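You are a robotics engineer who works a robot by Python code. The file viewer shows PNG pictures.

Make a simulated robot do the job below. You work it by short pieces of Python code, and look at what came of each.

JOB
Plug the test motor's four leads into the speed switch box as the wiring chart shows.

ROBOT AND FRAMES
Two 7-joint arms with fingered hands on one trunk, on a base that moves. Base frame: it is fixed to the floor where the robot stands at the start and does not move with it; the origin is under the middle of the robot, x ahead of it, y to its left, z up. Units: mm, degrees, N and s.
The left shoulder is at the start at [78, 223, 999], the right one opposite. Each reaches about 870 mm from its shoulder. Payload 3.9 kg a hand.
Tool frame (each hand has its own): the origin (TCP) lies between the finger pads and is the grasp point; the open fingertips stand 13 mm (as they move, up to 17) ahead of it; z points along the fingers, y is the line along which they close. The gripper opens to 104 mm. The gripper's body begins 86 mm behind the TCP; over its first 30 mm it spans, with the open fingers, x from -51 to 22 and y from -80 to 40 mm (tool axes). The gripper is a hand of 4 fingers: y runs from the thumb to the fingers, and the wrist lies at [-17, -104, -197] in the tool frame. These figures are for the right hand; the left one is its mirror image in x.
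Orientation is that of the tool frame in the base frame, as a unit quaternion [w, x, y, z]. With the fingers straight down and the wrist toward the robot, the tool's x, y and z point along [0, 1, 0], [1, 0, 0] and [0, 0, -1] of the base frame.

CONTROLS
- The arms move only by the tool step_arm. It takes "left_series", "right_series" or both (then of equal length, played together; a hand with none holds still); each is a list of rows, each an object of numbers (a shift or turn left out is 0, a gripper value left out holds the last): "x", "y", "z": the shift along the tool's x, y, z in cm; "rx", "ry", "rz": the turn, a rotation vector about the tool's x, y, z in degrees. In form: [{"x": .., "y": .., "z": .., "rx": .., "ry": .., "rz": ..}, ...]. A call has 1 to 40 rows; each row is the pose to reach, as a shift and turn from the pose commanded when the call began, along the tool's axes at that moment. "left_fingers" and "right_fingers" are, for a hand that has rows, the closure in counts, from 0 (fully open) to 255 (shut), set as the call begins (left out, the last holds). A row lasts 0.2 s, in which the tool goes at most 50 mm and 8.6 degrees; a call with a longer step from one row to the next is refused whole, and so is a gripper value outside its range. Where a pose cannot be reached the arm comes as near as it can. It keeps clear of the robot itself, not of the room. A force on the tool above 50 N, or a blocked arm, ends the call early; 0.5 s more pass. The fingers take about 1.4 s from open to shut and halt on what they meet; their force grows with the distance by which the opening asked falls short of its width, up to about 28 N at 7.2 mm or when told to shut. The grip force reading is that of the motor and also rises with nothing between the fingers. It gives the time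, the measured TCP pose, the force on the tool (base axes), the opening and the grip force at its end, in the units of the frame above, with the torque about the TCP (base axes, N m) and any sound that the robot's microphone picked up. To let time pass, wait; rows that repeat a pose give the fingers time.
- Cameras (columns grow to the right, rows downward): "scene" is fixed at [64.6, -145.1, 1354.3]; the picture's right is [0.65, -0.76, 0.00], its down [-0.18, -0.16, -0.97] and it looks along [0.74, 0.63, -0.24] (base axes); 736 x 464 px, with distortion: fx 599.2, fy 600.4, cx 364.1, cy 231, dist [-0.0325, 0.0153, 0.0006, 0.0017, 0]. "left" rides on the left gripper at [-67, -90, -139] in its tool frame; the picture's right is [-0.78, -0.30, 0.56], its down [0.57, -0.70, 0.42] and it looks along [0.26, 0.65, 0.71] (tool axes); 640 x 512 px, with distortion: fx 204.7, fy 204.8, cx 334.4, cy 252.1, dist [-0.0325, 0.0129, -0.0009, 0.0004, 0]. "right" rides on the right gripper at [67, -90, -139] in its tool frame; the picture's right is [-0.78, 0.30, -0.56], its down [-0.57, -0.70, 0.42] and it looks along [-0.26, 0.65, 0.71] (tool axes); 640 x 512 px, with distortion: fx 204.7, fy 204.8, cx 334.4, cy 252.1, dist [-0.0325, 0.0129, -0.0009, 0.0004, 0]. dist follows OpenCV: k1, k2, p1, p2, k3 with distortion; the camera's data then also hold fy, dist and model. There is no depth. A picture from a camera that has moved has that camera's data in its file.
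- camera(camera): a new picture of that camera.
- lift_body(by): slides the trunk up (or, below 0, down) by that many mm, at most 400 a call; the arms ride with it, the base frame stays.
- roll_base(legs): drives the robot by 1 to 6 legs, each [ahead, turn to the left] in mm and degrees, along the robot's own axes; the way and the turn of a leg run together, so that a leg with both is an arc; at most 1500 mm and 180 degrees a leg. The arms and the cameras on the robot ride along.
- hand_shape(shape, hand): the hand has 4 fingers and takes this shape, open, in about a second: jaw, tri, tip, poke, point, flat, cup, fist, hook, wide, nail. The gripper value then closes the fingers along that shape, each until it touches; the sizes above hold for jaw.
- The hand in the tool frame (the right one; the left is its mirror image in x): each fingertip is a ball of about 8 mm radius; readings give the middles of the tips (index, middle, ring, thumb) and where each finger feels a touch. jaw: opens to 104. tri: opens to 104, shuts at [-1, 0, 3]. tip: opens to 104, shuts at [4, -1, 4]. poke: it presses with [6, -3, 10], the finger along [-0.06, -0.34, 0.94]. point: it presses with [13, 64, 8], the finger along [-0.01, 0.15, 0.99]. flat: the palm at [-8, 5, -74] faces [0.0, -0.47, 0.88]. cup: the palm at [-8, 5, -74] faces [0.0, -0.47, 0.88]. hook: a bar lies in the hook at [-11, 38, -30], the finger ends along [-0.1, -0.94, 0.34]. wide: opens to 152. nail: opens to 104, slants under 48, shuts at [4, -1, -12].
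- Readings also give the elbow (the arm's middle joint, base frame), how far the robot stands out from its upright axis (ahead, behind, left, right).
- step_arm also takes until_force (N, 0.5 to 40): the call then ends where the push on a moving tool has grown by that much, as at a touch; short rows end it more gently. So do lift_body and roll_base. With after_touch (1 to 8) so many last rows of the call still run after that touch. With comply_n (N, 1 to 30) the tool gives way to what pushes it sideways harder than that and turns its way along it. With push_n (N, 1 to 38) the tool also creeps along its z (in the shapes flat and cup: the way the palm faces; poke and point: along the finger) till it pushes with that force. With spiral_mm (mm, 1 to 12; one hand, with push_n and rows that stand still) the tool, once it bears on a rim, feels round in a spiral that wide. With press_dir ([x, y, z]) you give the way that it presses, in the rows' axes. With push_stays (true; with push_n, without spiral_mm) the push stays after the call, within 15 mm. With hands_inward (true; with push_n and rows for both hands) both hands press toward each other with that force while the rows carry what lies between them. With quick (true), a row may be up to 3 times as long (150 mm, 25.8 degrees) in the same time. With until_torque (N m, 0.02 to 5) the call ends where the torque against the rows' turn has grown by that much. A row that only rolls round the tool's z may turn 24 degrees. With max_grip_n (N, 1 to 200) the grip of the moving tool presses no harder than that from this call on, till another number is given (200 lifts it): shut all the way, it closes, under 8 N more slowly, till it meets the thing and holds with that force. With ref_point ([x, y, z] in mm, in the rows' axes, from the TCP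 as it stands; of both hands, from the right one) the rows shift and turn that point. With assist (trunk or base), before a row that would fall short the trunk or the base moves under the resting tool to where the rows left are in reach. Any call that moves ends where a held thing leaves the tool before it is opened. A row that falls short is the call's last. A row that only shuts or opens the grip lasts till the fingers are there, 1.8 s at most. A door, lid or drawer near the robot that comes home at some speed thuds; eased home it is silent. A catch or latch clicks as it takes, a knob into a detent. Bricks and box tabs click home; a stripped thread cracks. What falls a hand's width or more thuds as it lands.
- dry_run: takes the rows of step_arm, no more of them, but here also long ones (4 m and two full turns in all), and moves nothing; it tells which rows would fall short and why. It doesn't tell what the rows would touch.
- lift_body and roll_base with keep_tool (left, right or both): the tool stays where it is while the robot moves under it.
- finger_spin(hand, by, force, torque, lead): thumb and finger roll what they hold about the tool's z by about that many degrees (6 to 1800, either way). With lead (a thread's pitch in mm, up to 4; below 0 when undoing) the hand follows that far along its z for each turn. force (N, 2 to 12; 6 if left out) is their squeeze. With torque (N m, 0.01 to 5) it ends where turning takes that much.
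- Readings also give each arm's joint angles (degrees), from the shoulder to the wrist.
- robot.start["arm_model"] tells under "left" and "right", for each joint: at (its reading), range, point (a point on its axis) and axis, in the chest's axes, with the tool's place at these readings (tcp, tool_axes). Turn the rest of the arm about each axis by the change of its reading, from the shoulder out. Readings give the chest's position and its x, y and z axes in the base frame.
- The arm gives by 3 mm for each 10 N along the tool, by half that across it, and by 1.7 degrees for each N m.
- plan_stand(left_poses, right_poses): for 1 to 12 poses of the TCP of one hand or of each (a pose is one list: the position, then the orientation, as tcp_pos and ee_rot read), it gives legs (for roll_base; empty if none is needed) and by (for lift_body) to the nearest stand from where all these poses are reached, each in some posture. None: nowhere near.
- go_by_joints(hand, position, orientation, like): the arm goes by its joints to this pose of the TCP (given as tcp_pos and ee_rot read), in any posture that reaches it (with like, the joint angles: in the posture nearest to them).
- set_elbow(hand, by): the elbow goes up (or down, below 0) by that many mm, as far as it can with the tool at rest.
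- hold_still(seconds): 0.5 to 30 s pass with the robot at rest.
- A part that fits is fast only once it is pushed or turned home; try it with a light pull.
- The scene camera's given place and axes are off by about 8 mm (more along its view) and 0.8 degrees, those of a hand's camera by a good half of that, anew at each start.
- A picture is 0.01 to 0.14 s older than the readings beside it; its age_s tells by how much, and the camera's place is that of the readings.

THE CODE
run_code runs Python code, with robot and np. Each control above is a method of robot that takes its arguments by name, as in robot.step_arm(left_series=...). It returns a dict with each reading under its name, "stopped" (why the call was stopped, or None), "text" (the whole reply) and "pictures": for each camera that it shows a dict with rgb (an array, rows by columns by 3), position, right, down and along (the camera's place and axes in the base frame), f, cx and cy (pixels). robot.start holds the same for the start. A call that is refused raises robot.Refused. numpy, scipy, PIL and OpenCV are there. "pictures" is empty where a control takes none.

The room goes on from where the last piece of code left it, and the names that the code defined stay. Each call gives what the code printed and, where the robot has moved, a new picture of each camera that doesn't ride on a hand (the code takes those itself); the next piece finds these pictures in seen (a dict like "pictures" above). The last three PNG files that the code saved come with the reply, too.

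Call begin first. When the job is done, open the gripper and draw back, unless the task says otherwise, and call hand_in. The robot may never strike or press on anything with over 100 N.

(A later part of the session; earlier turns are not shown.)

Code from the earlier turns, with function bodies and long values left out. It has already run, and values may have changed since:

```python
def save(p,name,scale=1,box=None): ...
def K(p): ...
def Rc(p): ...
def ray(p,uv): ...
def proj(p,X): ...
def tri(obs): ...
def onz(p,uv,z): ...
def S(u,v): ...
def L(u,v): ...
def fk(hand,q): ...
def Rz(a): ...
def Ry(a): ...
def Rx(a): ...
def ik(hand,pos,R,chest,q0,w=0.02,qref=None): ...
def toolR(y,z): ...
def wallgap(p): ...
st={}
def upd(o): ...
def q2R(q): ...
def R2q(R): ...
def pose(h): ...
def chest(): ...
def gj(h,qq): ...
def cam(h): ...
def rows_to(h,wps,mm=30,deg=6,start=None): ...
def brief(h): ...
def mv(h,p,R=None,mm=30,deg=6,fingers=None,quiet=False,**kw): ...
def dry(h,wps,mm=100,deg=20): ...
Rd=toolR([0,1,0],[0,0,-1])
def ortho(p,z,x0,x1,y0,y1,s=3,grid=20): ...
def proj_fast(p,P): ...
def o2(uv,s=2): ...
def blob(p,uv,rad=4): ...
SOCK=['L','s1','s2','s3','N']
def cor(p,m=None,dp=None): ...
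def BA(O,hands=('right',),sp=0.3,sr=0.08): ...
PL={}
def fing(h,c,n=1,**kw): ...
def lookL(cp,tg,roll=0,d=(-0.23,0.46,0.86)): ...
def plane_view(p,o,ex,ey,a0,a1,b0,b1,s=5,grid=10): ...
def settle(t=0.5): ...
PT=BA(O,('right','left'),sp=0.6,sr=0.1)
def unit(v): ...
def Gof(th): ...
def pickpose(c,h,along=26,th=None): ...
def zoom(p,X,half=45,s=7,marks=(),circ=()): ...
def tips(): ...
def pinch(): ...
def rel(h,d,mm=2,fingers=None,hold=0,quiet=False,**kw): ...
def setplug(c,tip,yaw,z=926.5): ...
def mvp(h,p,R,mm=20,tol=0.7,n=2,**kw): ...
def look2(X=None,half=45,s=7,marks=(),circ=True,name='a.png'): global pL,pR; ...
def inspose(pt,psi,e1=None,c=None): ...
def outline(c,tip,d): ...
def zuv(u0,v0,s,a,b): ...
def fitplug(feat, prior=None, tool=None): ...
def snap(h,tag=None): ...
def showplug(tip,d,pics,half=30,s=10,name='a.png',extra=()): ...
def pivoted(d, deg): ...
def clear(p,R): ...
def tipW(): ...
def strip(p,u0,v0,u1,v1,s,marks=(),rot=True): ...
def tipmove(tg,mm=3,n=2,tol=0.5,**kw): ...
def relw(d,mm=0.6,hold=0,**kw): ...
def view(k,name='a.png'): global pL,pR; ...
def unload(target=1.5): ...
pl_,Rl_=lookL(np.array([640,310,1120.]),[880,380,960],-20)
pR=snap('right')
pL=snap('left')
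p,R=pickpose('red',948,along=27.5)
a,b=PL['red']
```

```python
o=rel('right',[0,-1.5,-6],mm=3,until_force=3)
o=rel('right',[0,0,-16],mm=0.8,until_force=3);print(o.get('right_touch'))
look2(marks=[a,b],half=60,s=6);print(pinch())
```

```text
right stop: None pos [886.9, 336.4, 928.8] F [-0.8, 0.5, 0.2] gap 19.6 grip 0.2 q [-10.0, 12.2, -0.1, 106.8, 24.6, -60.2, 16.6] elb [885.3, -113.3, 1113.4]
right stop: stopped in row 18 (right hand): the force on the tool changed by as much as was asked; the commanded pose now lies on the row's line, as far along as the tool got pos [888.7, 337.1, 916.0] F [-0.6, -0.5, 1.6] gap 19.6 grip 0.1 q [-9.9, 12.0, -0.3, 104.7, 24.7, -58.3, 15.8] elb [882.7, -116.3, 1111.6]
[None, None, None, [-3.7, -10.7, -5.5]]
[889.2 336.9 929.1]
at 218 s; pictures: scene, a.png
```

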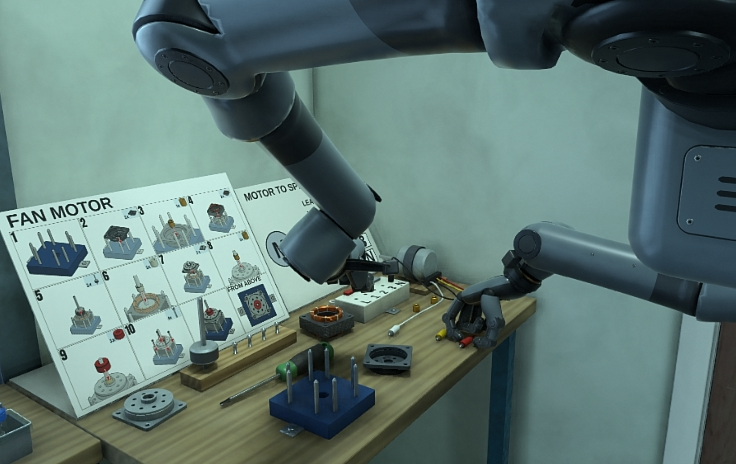

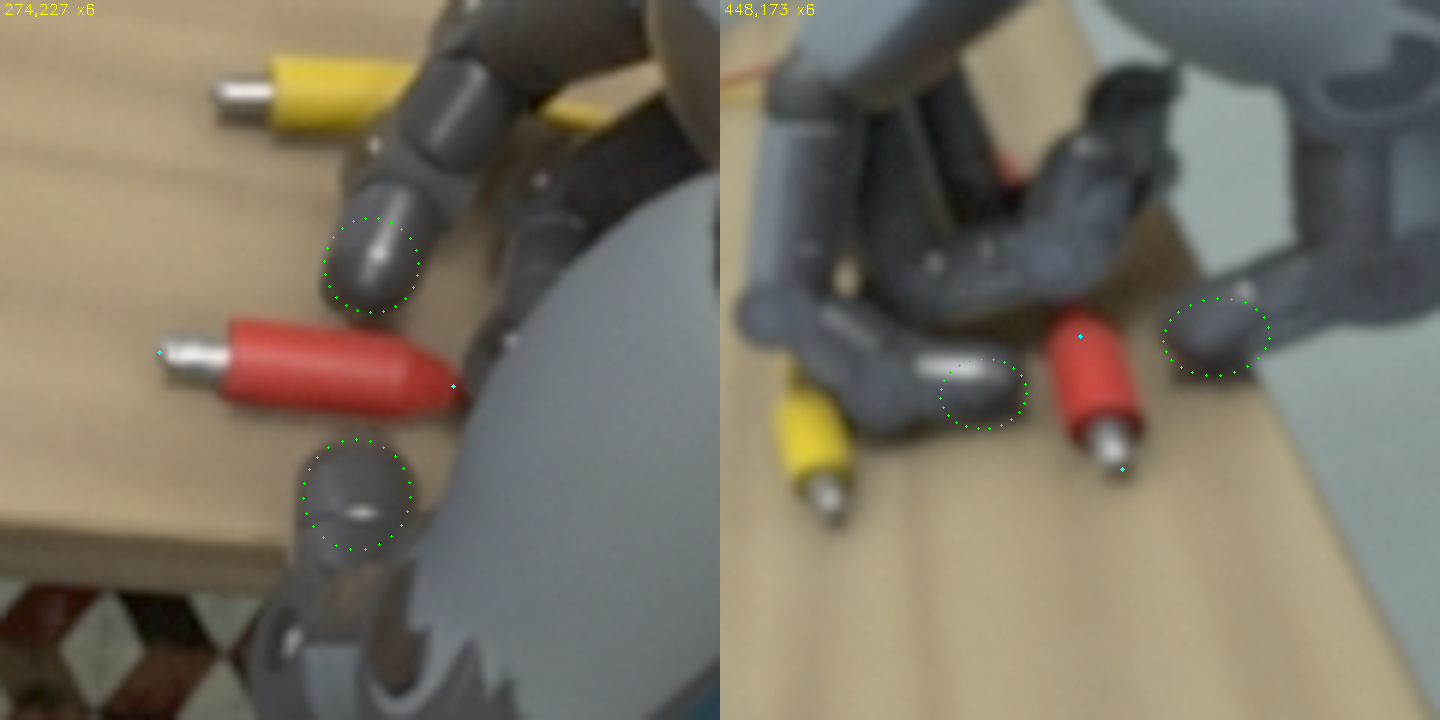

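```python
def grasp():
    p,R=pose('right');dn=(R.T@np.array([0,0,-1.])).tolist()
    c=st.get('_c',207)
    o=fing('right',c,n=5,push_n=3,press_dir=dn);brief('right');print(o.get('right_touch'))
    o=fing('right',255,n=10,max_grip_n=5,push_n=3,press_dir=dn);brief('right');print(st['right_fingertips'],o.get('right_touch'))
grasp()
o=rel('right',[0,0,12],mm=6,hold=2);print(st['right_fingertips'],o.get('right_touch'))
o=fing('right',255,n=6,max_grip_n=14);brief('right');print(st['right_fingertips'],o.get('right_touch'))
look2(half=45,s=7);brief('right')
```

```text
right stop: None pos [888.9, 336.3, 915.8] F [-0.3, 0.3, 2.9] gap 20.4 grip 0.0 q [-10.0, 12.1, -0.2, 104.7, 24.8, -58.3, 15.7] elb [885.3, -113.9, 1112.5]
[None, None, None, [-3.8, -12.3, -5.5]]
right stop: None pos [889.6, 335.8, 915.9] F [-0.6, -0.1, 3.2] gap 7.8 grip 4.7 q [-10.0, 12.1, -0.3, 104.6, 24.8, -58.1, 15.7] elb [881.9, -111.6, 1111.4]
[[8.0, 7.4, -11.2], [-11.3, -1.8, -55.1], [-30.1, -5.2, -62.0], [0.3, -15.0, -13.8]] [[5.9, 3.4, -10.9], None, None, [0.2, -8.4, -8.8]]
right stop: None pos [888.5, 337.9, 925.2] F [0.1, -0.1, 0.8] gap 6.2 grip 3.0 q [-9.9, 12.4, 0.0, 106.2, 24.9, -59.7, 16.3] elb [883.1, -114.5, 1112.7]
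[[8.0, 7.4, -11.2], [-11.3, -3.3, -53.1], [-30.1, -4.2, -60.7], [1.6, -14.9, -13.3]] [[5.0, 3.1, -9.6], None, None, [1.5, -8.0, -11.1]]
right stop: None pos [888.5, 338.0, 925.1] F [0.0, -0.3, -1.0] gap 4.9 grip 5.8 q [-9.9, 12.4, 0.0, 106.2, 24.9, -59.7, 16.3] elb [883.1, -114.5, 1112.7]
[[7.6, 8.0, -10.7], [-11.2, -2.3, -57.1], [-30.1, -3.4, -63.6], [0.3, -13.7, -13.2]] [[4.7, 2.8, -10.2], None, None, [1.4, -7.1, -9.6]]
right stop: None pos [888.5, 338.0, 925.1] F [0.9, -0.8, 1.2] gap 4.9 grip 6.1 q [-9.9, 12.4, 0.0, 106.2, 24.9, -59.7, 16.3] elb [883.1, -114.5, 1112.7]
at 225 s; pictures: scene, a.png
```

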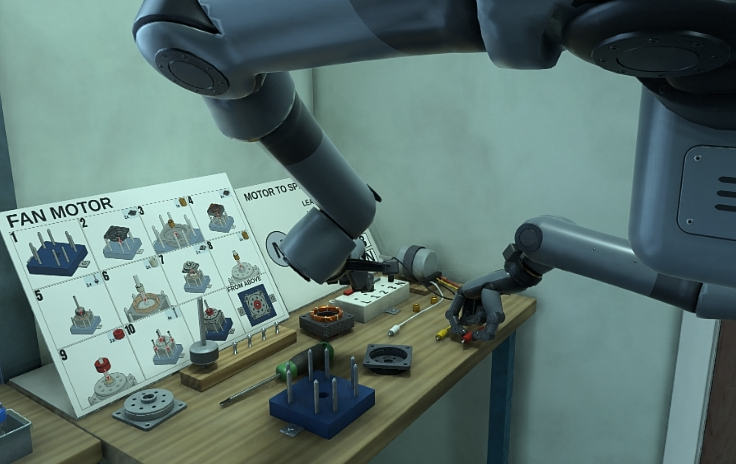

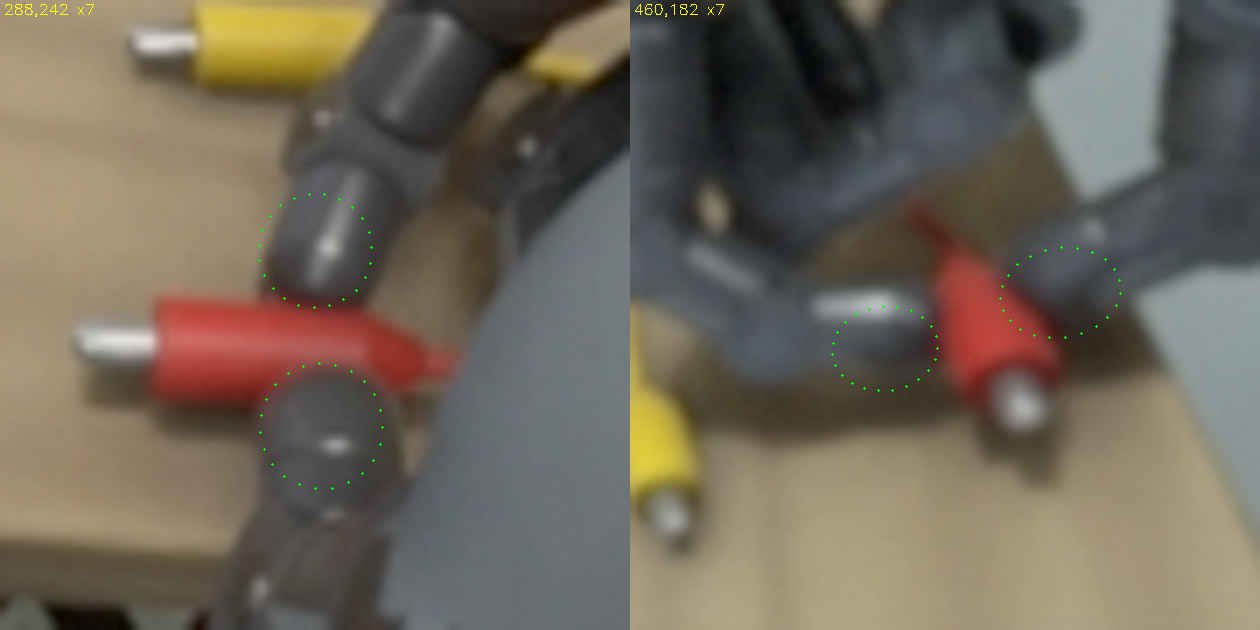

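```python
rel('right',[10,15,75],mm=8)
pl_,Rl_=lookL(np.array([665,400,1115.]),[920,460,1060],-20);print(pl_)
mv('left',pl_,Rl_)
p,R=inspose([915,455,1085],60)
mv('right',p,R,mm=10,deg=4)
look2(half=45,circ=False);brief('right')
save(pR,'c.png',2)
```

```text
right stop: None pos [899.2, 352.6, 1000.7] F [-0.9, -0.1, -1.4] gap 4.8 grip 6.4 q [-6.0, 15.5, 2.6, 114.0, 26.7, -70.8, 20.7] elb [901.2, -89.2, 1116.6]
[ 777.7  532.9 1075.6]
left stop: None pos [777.7, 531.3, 1074.3] F [-0.1, 0.4, 0.7] gap 0.1 grip 0.0 q [47.6, 8.2, -36.2, 55.0, 113.4, -24.7, -70.4] elb [394.6, 162.5, 1217.2]
right stop: None pos [920.4, 466.7, 1084.6] F [0.5, 0.3, 0.8] gap 4.8 grip 6.5 q [-6.0, 27.5, -13.1, 101.6, -18.7, -8.8, -18.6] elb [952.4, -93.6, 1135.0]
right stop: None pos [920.7, 466.4, 1084.1] F [1.7, 0.5, -1.4] gap 4.8 grip 6.3 q [-6.0, 27.5, -13.1, 101.6, -18.6, -8.7, -18.5] elb [952.4, -93.6, 1135.0]
at 235 s; pictures: scene, a.png, c.png
```

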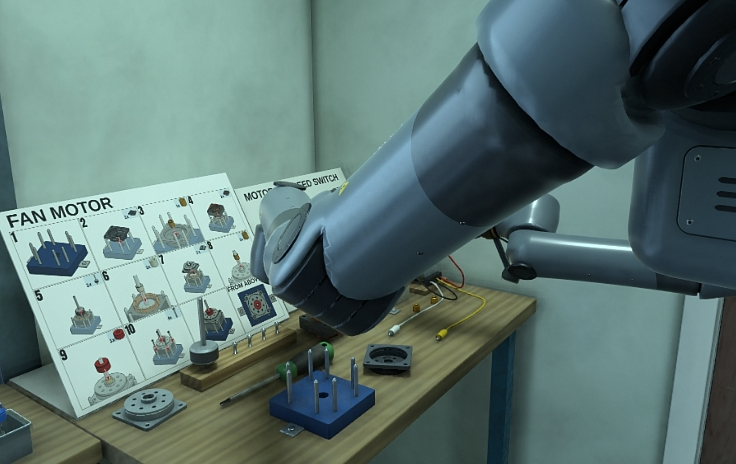

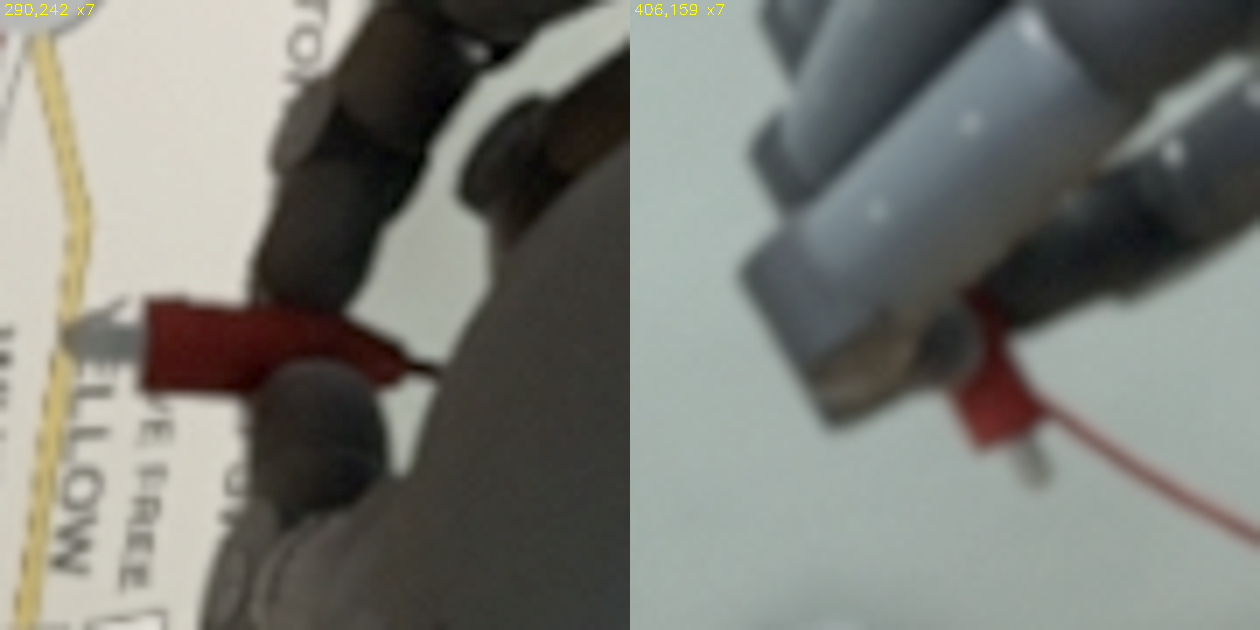

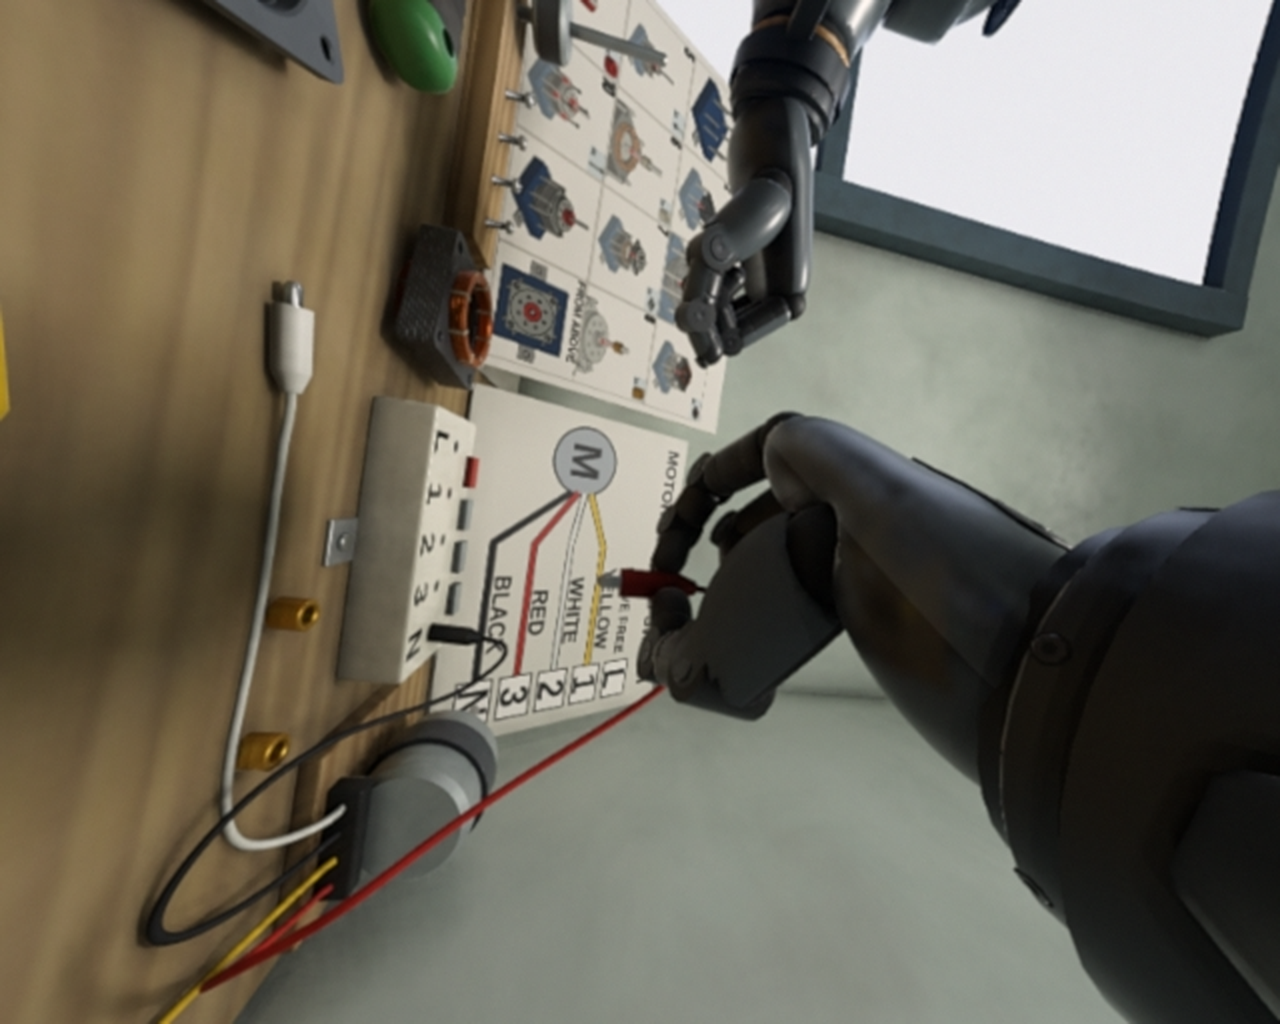

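```python
feat=[(pR,2.5,zuv(290,242,7,85,340),0.7),(pR,10,zuv(290,242,7,146,344),0.4),(pR,None,zuv(290,242,7,220,348),0.3),(pR,42,zuv(290,242,7,408,366),0.6),
(pL,2.5,zuv(406,159,7,1033-630,472),0.4),(pL,10,zuv(406,159,7,1009-630,432),0.4),(pL,None,zuv(406,159,7,985-630,383),0.4)]
tipT,dT=fitplug(feat)
tipT,dT=fitplug(feat,(np.array([3.4,-2.4,-9.9]),1.2))
showplug(tipT,dT,[pR,pL],name='b.png')
p,R=inspose(PT['s3']+[0,0,22],42,pivoted(dT,7),tipT);print(R@dT);clear(p,R)
clear(*inspose(PT['s3']+[0,0,-11],42,pivoted(dT,7),tipT))
```

```text
tip [ 28.7 -13.9   0.6] d [0.875, -0.341, 0.345] dev [-3.1 -1.7] station of pinch 30.2 res [ 0.6  0.   2.2  0.3 -0.9  1.3 -0.4  0.9  2.4  1.   1.6  1.  -0.1 -0.1]
tip [ 28.7 -13.9   0.6] d [0.873, -0.344, 0.344] dev [-3.3 -1.7] station of pinch 30.2 res [ 0.6  0.   2.2  0.3 -0.8  1.3 -0.6  0.9  2.4  1.   1.6  1.1  0.5  1.1 -0.2 -0.1 -0.1]
[-0.1 -0.1 -1. ]
{'cam': [878.0, 415.0, 989.0], 'thumbIP': [963.0, 538.0, 1004.0], 'thumbMP': [938.0, 514.0, 1018.0], 'indexDIP': [920.0, 593.0, 1019.0], 'wrist': [901.0, 375.0, 1077.0]}
{'cam': [878.0, 415.0, 956.0], 'thumbIP': [963.0, 538.0, 971.0], 'thumbMP': [938.0, 514.0, 985.0], 'indexDIP': [920.0, 593.0, 986.0], 'wrist': [901.0, 375.0, 1044.0]}
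at 235 s; pictures: b.png
```

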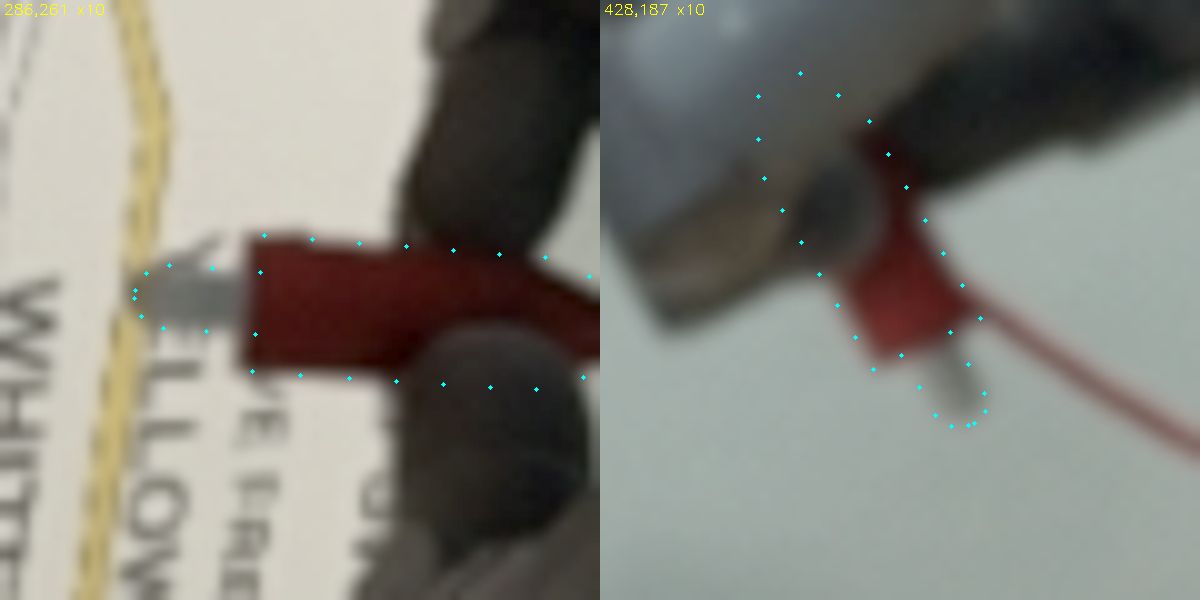

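```python
p,R=inspose(PT['s3']+[0.5,-0.2,22],42,pivoted(dT,6),tipT)
pl_,Rl_=lookL(np.array([655,410,1085.]),PT['s3']+[0,0,10],-15);print(pl_)
mv('left',pl_,Rl_)
mv('right',p+[0,0,45],R,mm=10,deg=4)
mv('right',p,R,mm=8)
settle();pR=snap('right');pL=snap('left');print(tipW())
mk=[PT[k]+[0,0,dz] for k in SOCK for dz in(-3,3)]
save(strip(pR,250,130,345,345,7,mk+[tipW()]),'a.png')
showplug(tipT,dT,[pL],half=35,s=11,extra=[PT[k] for k in SOCK],name='b.png')
```

```text
[ 725.4  566.7 1035.9]
left stop: None pos [724.5, 568.2, 1035.7] F [0.9, -0.2, -0.7] gap 0.1 grip 0.0 q [58.0, 20.1, -69.8, 59.7, 113.1, 5.5, -44.3] elb [354.9, 192.1, 1262.7]
right stop: None pos [953.2, 580.8, 1052.7] F [-0.6, 0.0, -0.2] gap 5.0 grip 6.4 q [20.1, -2.1, 12.0, 68.5, -36.0, -6.4, -26.0] elb [811.9, 42.5, 1134.9]
right stop: None pos [956.5, 580.0, 1009.9] F [0.3, -0.1, -0.2] gap 5.0 grip 6.6 q [23.9, -7.4, 22.8, 59.8, -39.1, 2.0, -32.1] elb [793.8, 51.7, 1139.8]
[947.8 568.7 980.1]
at 241 s; pictures: scene, a.png, b.png
```

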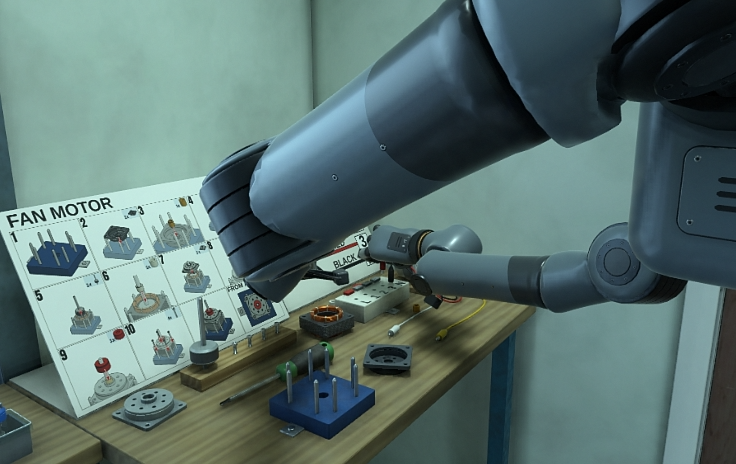

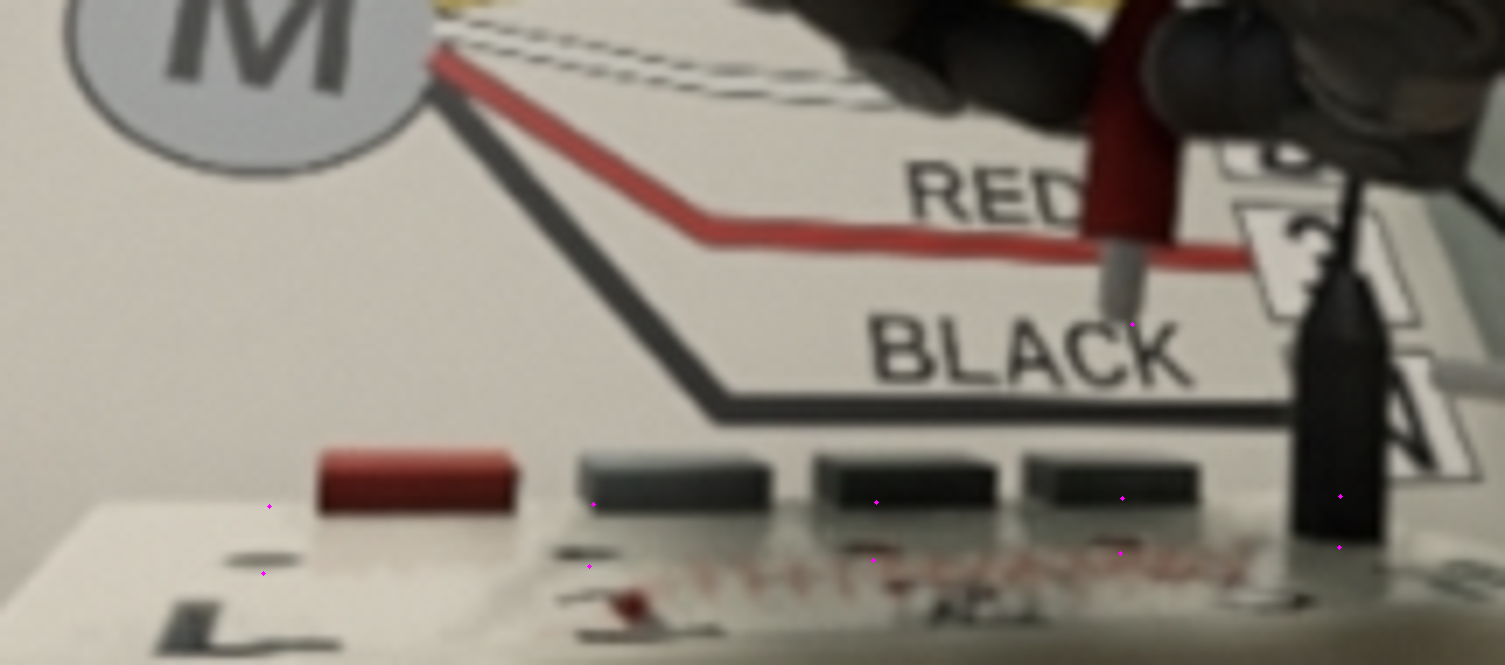

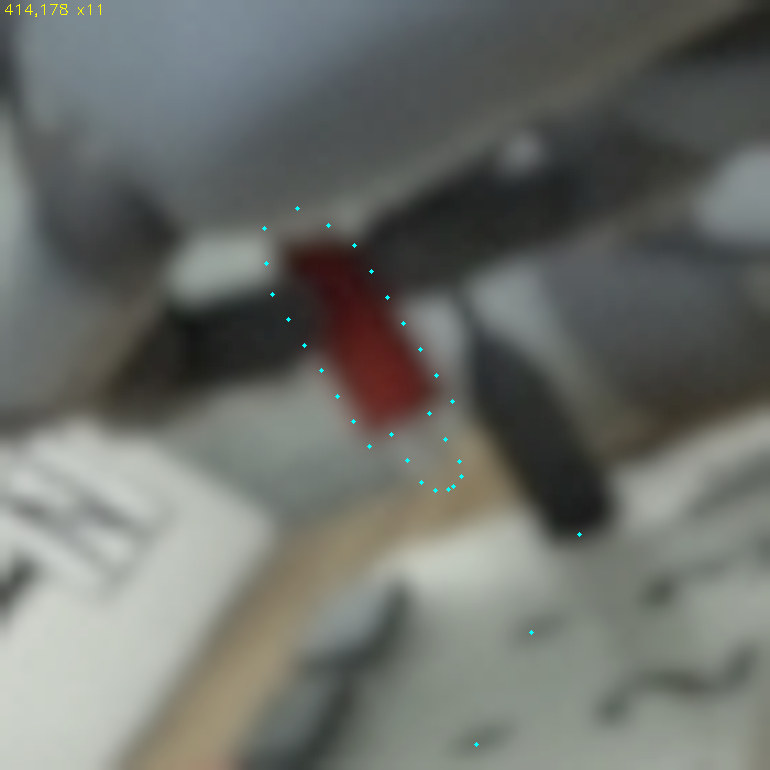

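```python
o=relw([[0.4,0,-19]],mm=3,until_force=2.5)
settle();view('s3');print(tipW())
```

```text
right stop: None pos [955.8, 580.4, 991.7] F [0.2, -0.8, 0.0] gap 5.0 grip 6.9 q [25.1, -7.7, 23.8, 57.6, -25.2, 3.1, -46.9] elb [789.2, 60.6, 1142.9]
tip [947.8 569.1 963. ] ['right_touch: [[4.9, 2.8, -10.0], -, -, [2.3, -8.5, -11.4]]']
[948.  569.2 962.8]
at 244 s; pictures: scene, a.png
```

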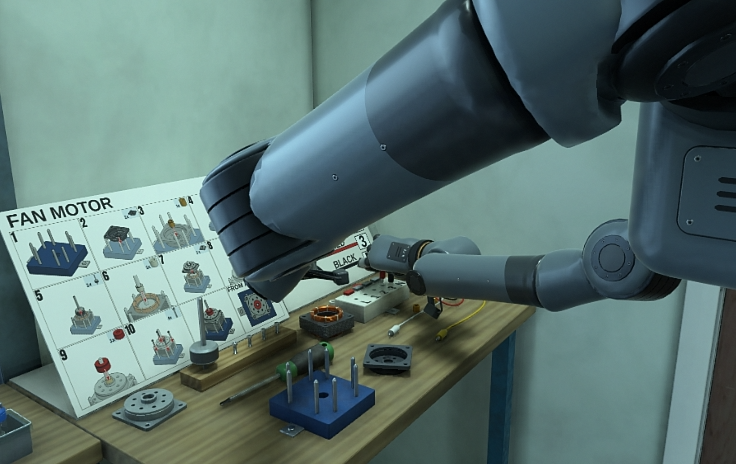

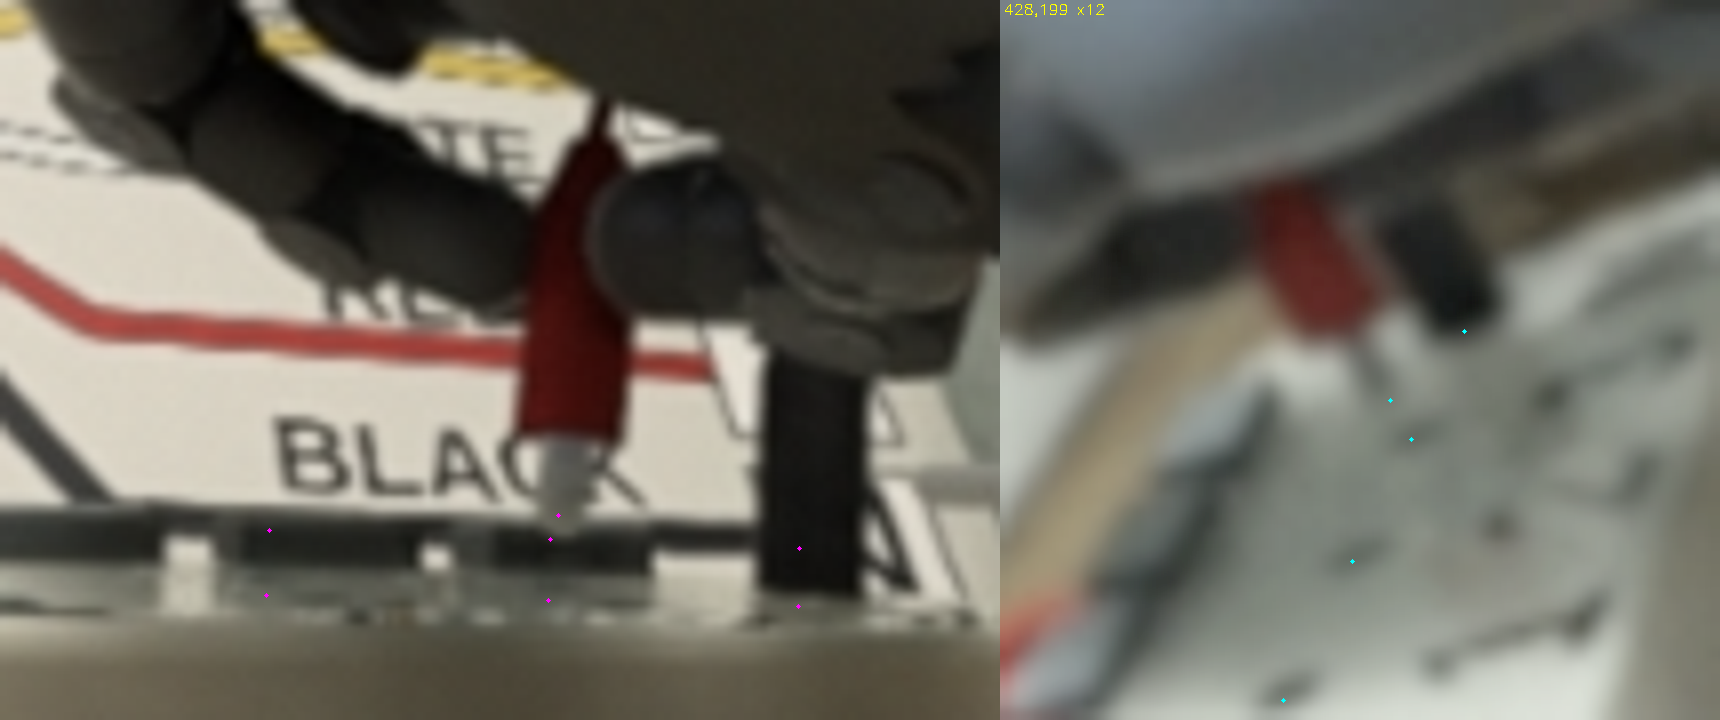

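```python
o=relw([[-0.3,-0.6,-1],[-0.3,-0.6,-11]],mm=0.6,until_force=2.5)
view('s3')
```

```text
right stop: stopped in row 18 (right hand): the force on the tool changed by as much as was asked; the commanded pose now lies on the row's line, as far along as the tool got pos [955.9, 579.8, 981.4] F [-0.6, 0.4, 1.8] gap 4.6 grip 11.4 q [25.5, -7.8, 24.9, 56.0, -25.1, 4.6, -47.7] elb [789.7, 62.2, 1145.3]
tip [947.9 568.4 952.7] ['right_touch: [[5.8, 3.7, -8.0], -, -, [3.7, -8.1, -9.1]]']
at 248 s; pictures: scene, a.png
```

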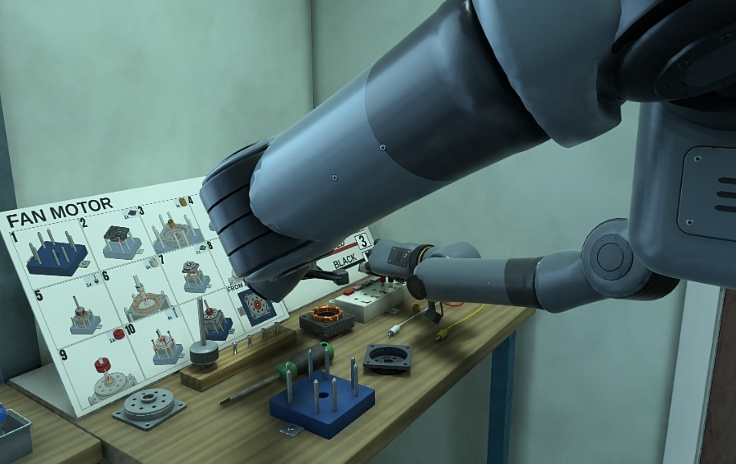

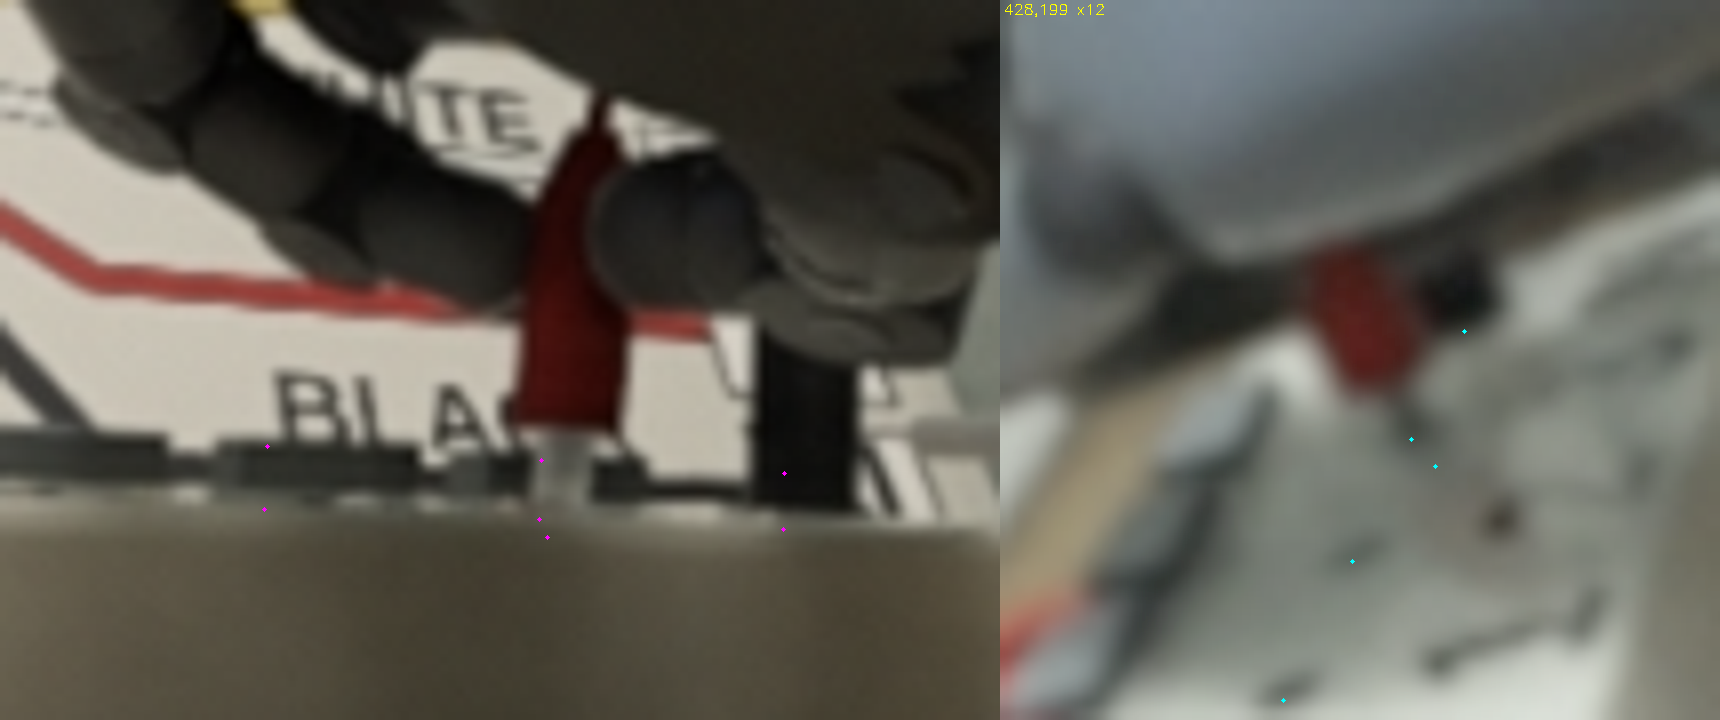

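```python
o=relw([[-2.3,-2.0,-2]],mm=0.6,hold=2,until_force=8)
o=relw([[0,0,-9]],mm=0.6,until_force=10,max_grip_n=20)
o=settle();print(o['right_mean force'],o['right_wrist_torque'],o.get('right_touch'))
view('s3')
```

```text
right stop: None pos [954.7, 577.7, 981.3] F [0.5, 0.0, 3.2] gap 4.3 grip 13.5 q [24.3, -7.3, 21.9, 59.5, -8.1, 1.5, -62.6] elb [789.6, 56.2, 1141.2]
tip [946.7 566.4 952.6] ['right_mean force: [0.67, 0.65, 2.67]', 'right_touch: [[4.1, 3.1, -7.8], -, -, [2.6, -8.2, -7.5]]']
right stop: None pos [954.6, 578.1, 976.1] F [1.1, 0.4, 7.9] gap 2.9 grip 19.7 q [24.8, -7.1, 22.2, 57.6, -7.9, 3.2, -63.0] elb [793.6, 59.6, 1145.3]
tip [946.7 566.9 947.3] ['right_touch: [[4.8, 2.9, -8.3], -, -, [2.3, -6.4, -8.2]]']
[0.32, 0.33, 8.23] [-0.08, 0.05, -0.01] [[5.3, 3.2, -8.4], None, None, [1.2, -6.8, -7.3]]
at 254 s; pictures: scene, a.png
```

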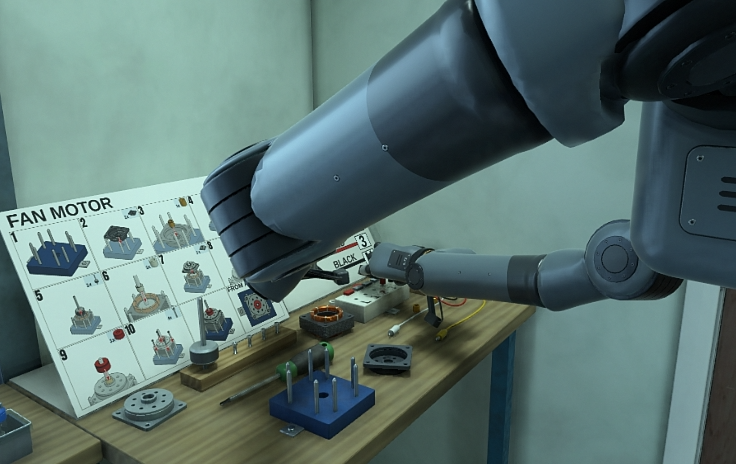

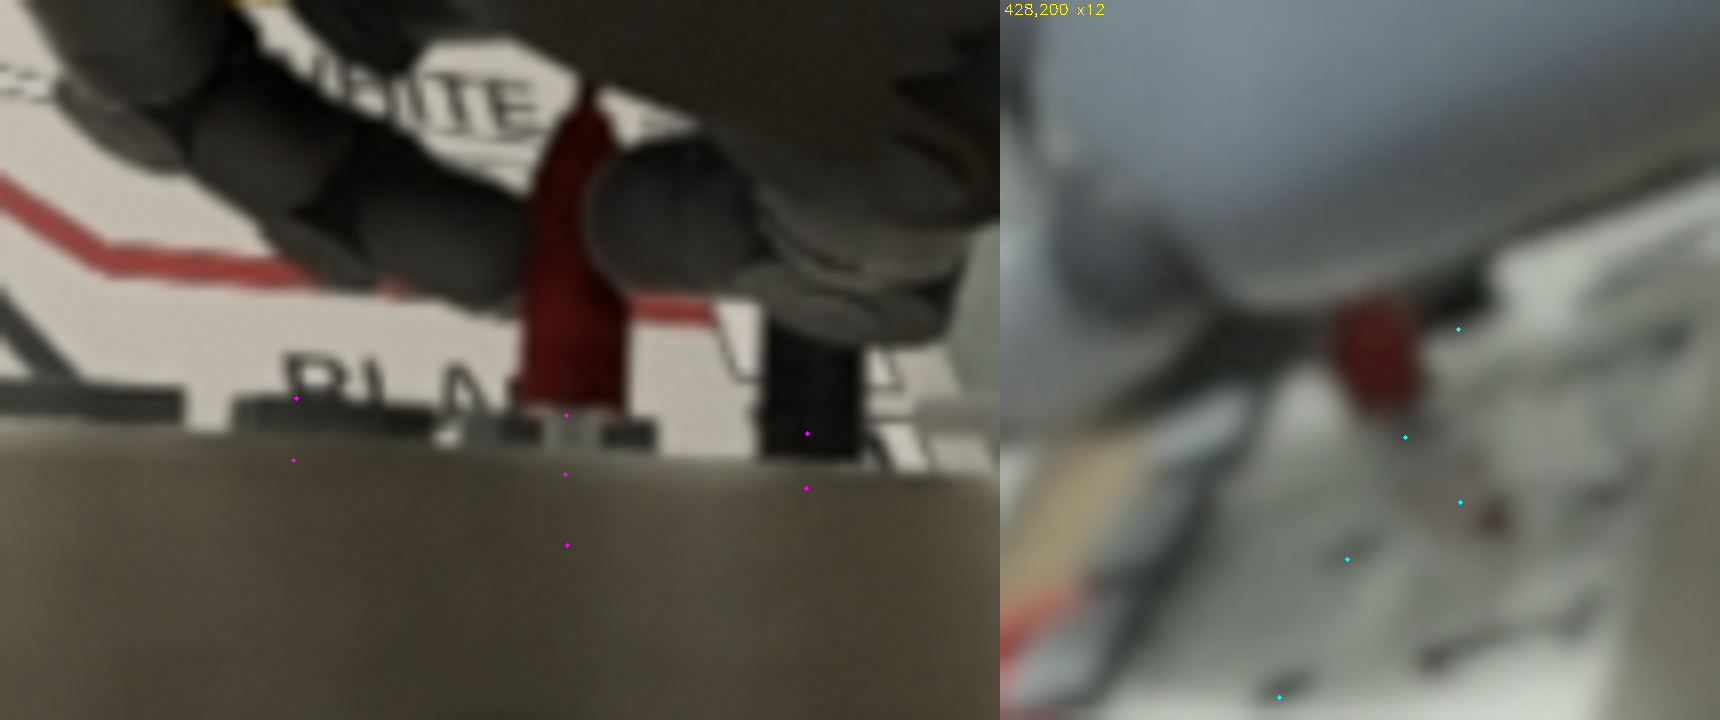

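```python
o=relw([[0,0,-6]],mm=0.5,until_force=8)
o=settle();print(o['right_mean force'],o['right_wrist_torque'],o.get('right_touch'))
if o['right_mean force'][2]<12:
    o=relw([[0,0,-5]],mm=0.4,until_force=6)
    o=settle();print(o['right_mean force'],o['right_wrist_torque'],o.get('right_touch'))
view('s3')
```

```text
right stop: None pos [954.0, 577.2, 972.8] F [0.5, -0.6, 10.5] gap 2.9 grip 19.7 q [25.2, -6.8, 22.5, 56.3, -7.7, 4.1, -63.2] elb [794.3, 58.7, 1145.9]
tip [946.2 566.1 944. ] ['right_touch: [[5.2, 3.0, -8.8], -, -, [3.2, -6.7, -7.6]]']
[0.97, -0.65, 10.65] [-0.07, 0.03, 0.01] [[6.2, 2.8, -7.8], None, None, [3.1, -6.3, -8.5]]
right stop: stopped in row 12 (right hand): the force on the tool changed by as much as was asked; the commanded pose now lies on the row's line, as far along as the tool got pos [954.1, 577.7, 973.2] F [0.6, -2.1, 6.1] gap 3.3 grip 19.7 q [24.6, -6.3, 21.0, 58.9, 4.7, 1.9, -74.5] elb [794.3, 59.2, 1142.1]
tip [946.3 566.6 944.3] ['right_touch: [[6.1, 3.3, -7.8], -, -, [4.1, -7.6, -6.6]]']
[0.38, -3.06, 6.1] [-0.07, -0.03, 0.02] [[5.8, 2.5, -8.3], None, None, [3.4, -7.8, -7.3]]
at 260 s; pictures: scene, a.png
```

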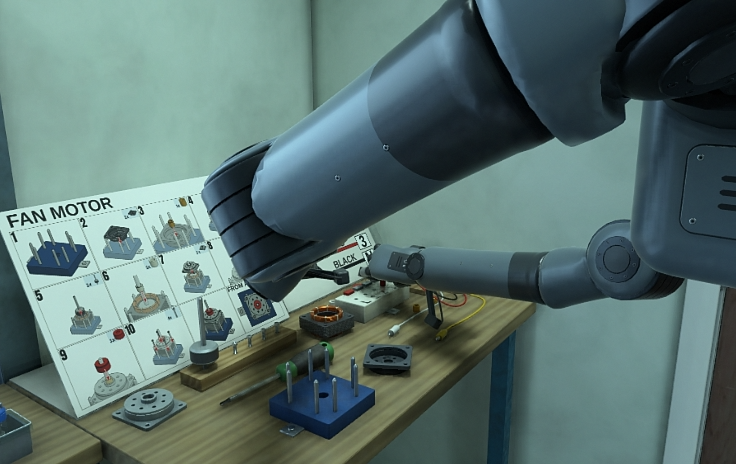

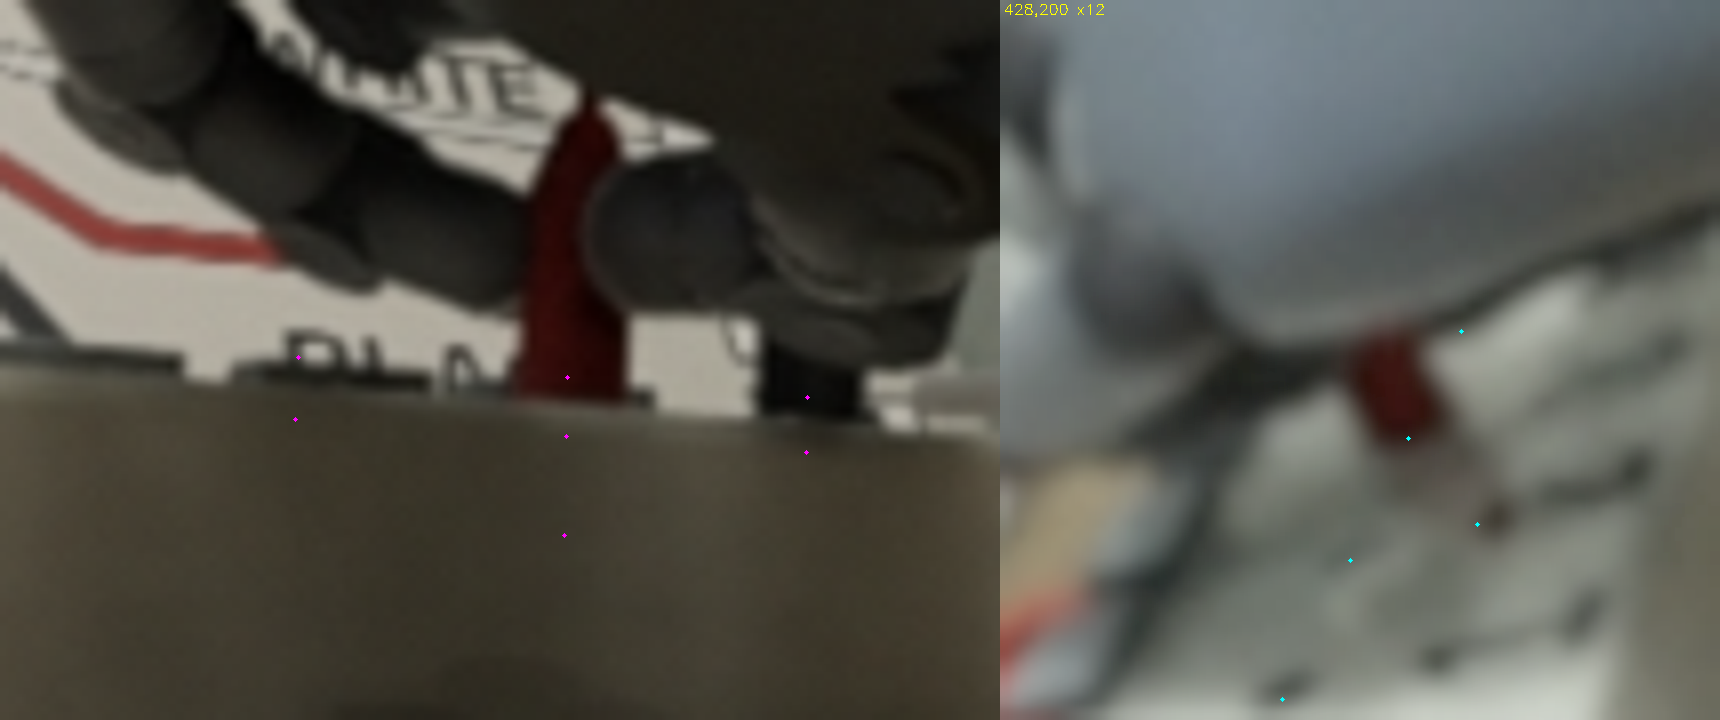

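```python
relw([[0,-0.5,2.5]],mm=1.2)
o=fing('right',207,n=4);brief('right');print(o.get('right_touch'))
o=relw([[0,0,4],[-21,-19,14],[-33,-30,40]],mm=3,until_force=4)
settle();pR=snap('right');pL=snap('left')
save(pR,'a.png',2);save(strip(pR,255,250,335,370,10,[PT[k]+[0,0,dz] for k in('N','s3') for dz in(0,24,32)]),'c.png')
```

```text
right stop: None pos [954.9, 578.0, 972.7] F [1.2, -2.7, 2.3] gap 3.3 grip 19.6 q [24.5, -6.6, 21.3, 59.5, 4.3, 1.0, -74.4] elb [793.1, 58.5, 1144.5]
tip [947.  566.7 944. ] ['right_touch: [[5.5, 2.9, -8.2], -, -, [4.4, -8.2, -7.4]]']
right stop: None pos [953.6, 580.0, 974.0] F [0.1, -0.8, -0.1] gap 20.4 grip 0.0 q [24.7, -6.5, 21.3, 59.2, 4.2, 1.3, -74.1] elb [793.1, 59.5, 1146.2]
None
right stop: None pos [939.3, 565.6, 984.6] F [-0.3, 0.2, -0.3] gap 20.3 grip 0.0 q [21.3, -11.1, 21.6, 66.9, 0.9, -1.9, -74.4] elb [772.0, 41.1, 1138.3]
tip [931.4 554.4 955.8] []
at 266 s; pictures: scene, a.png, c.png
```

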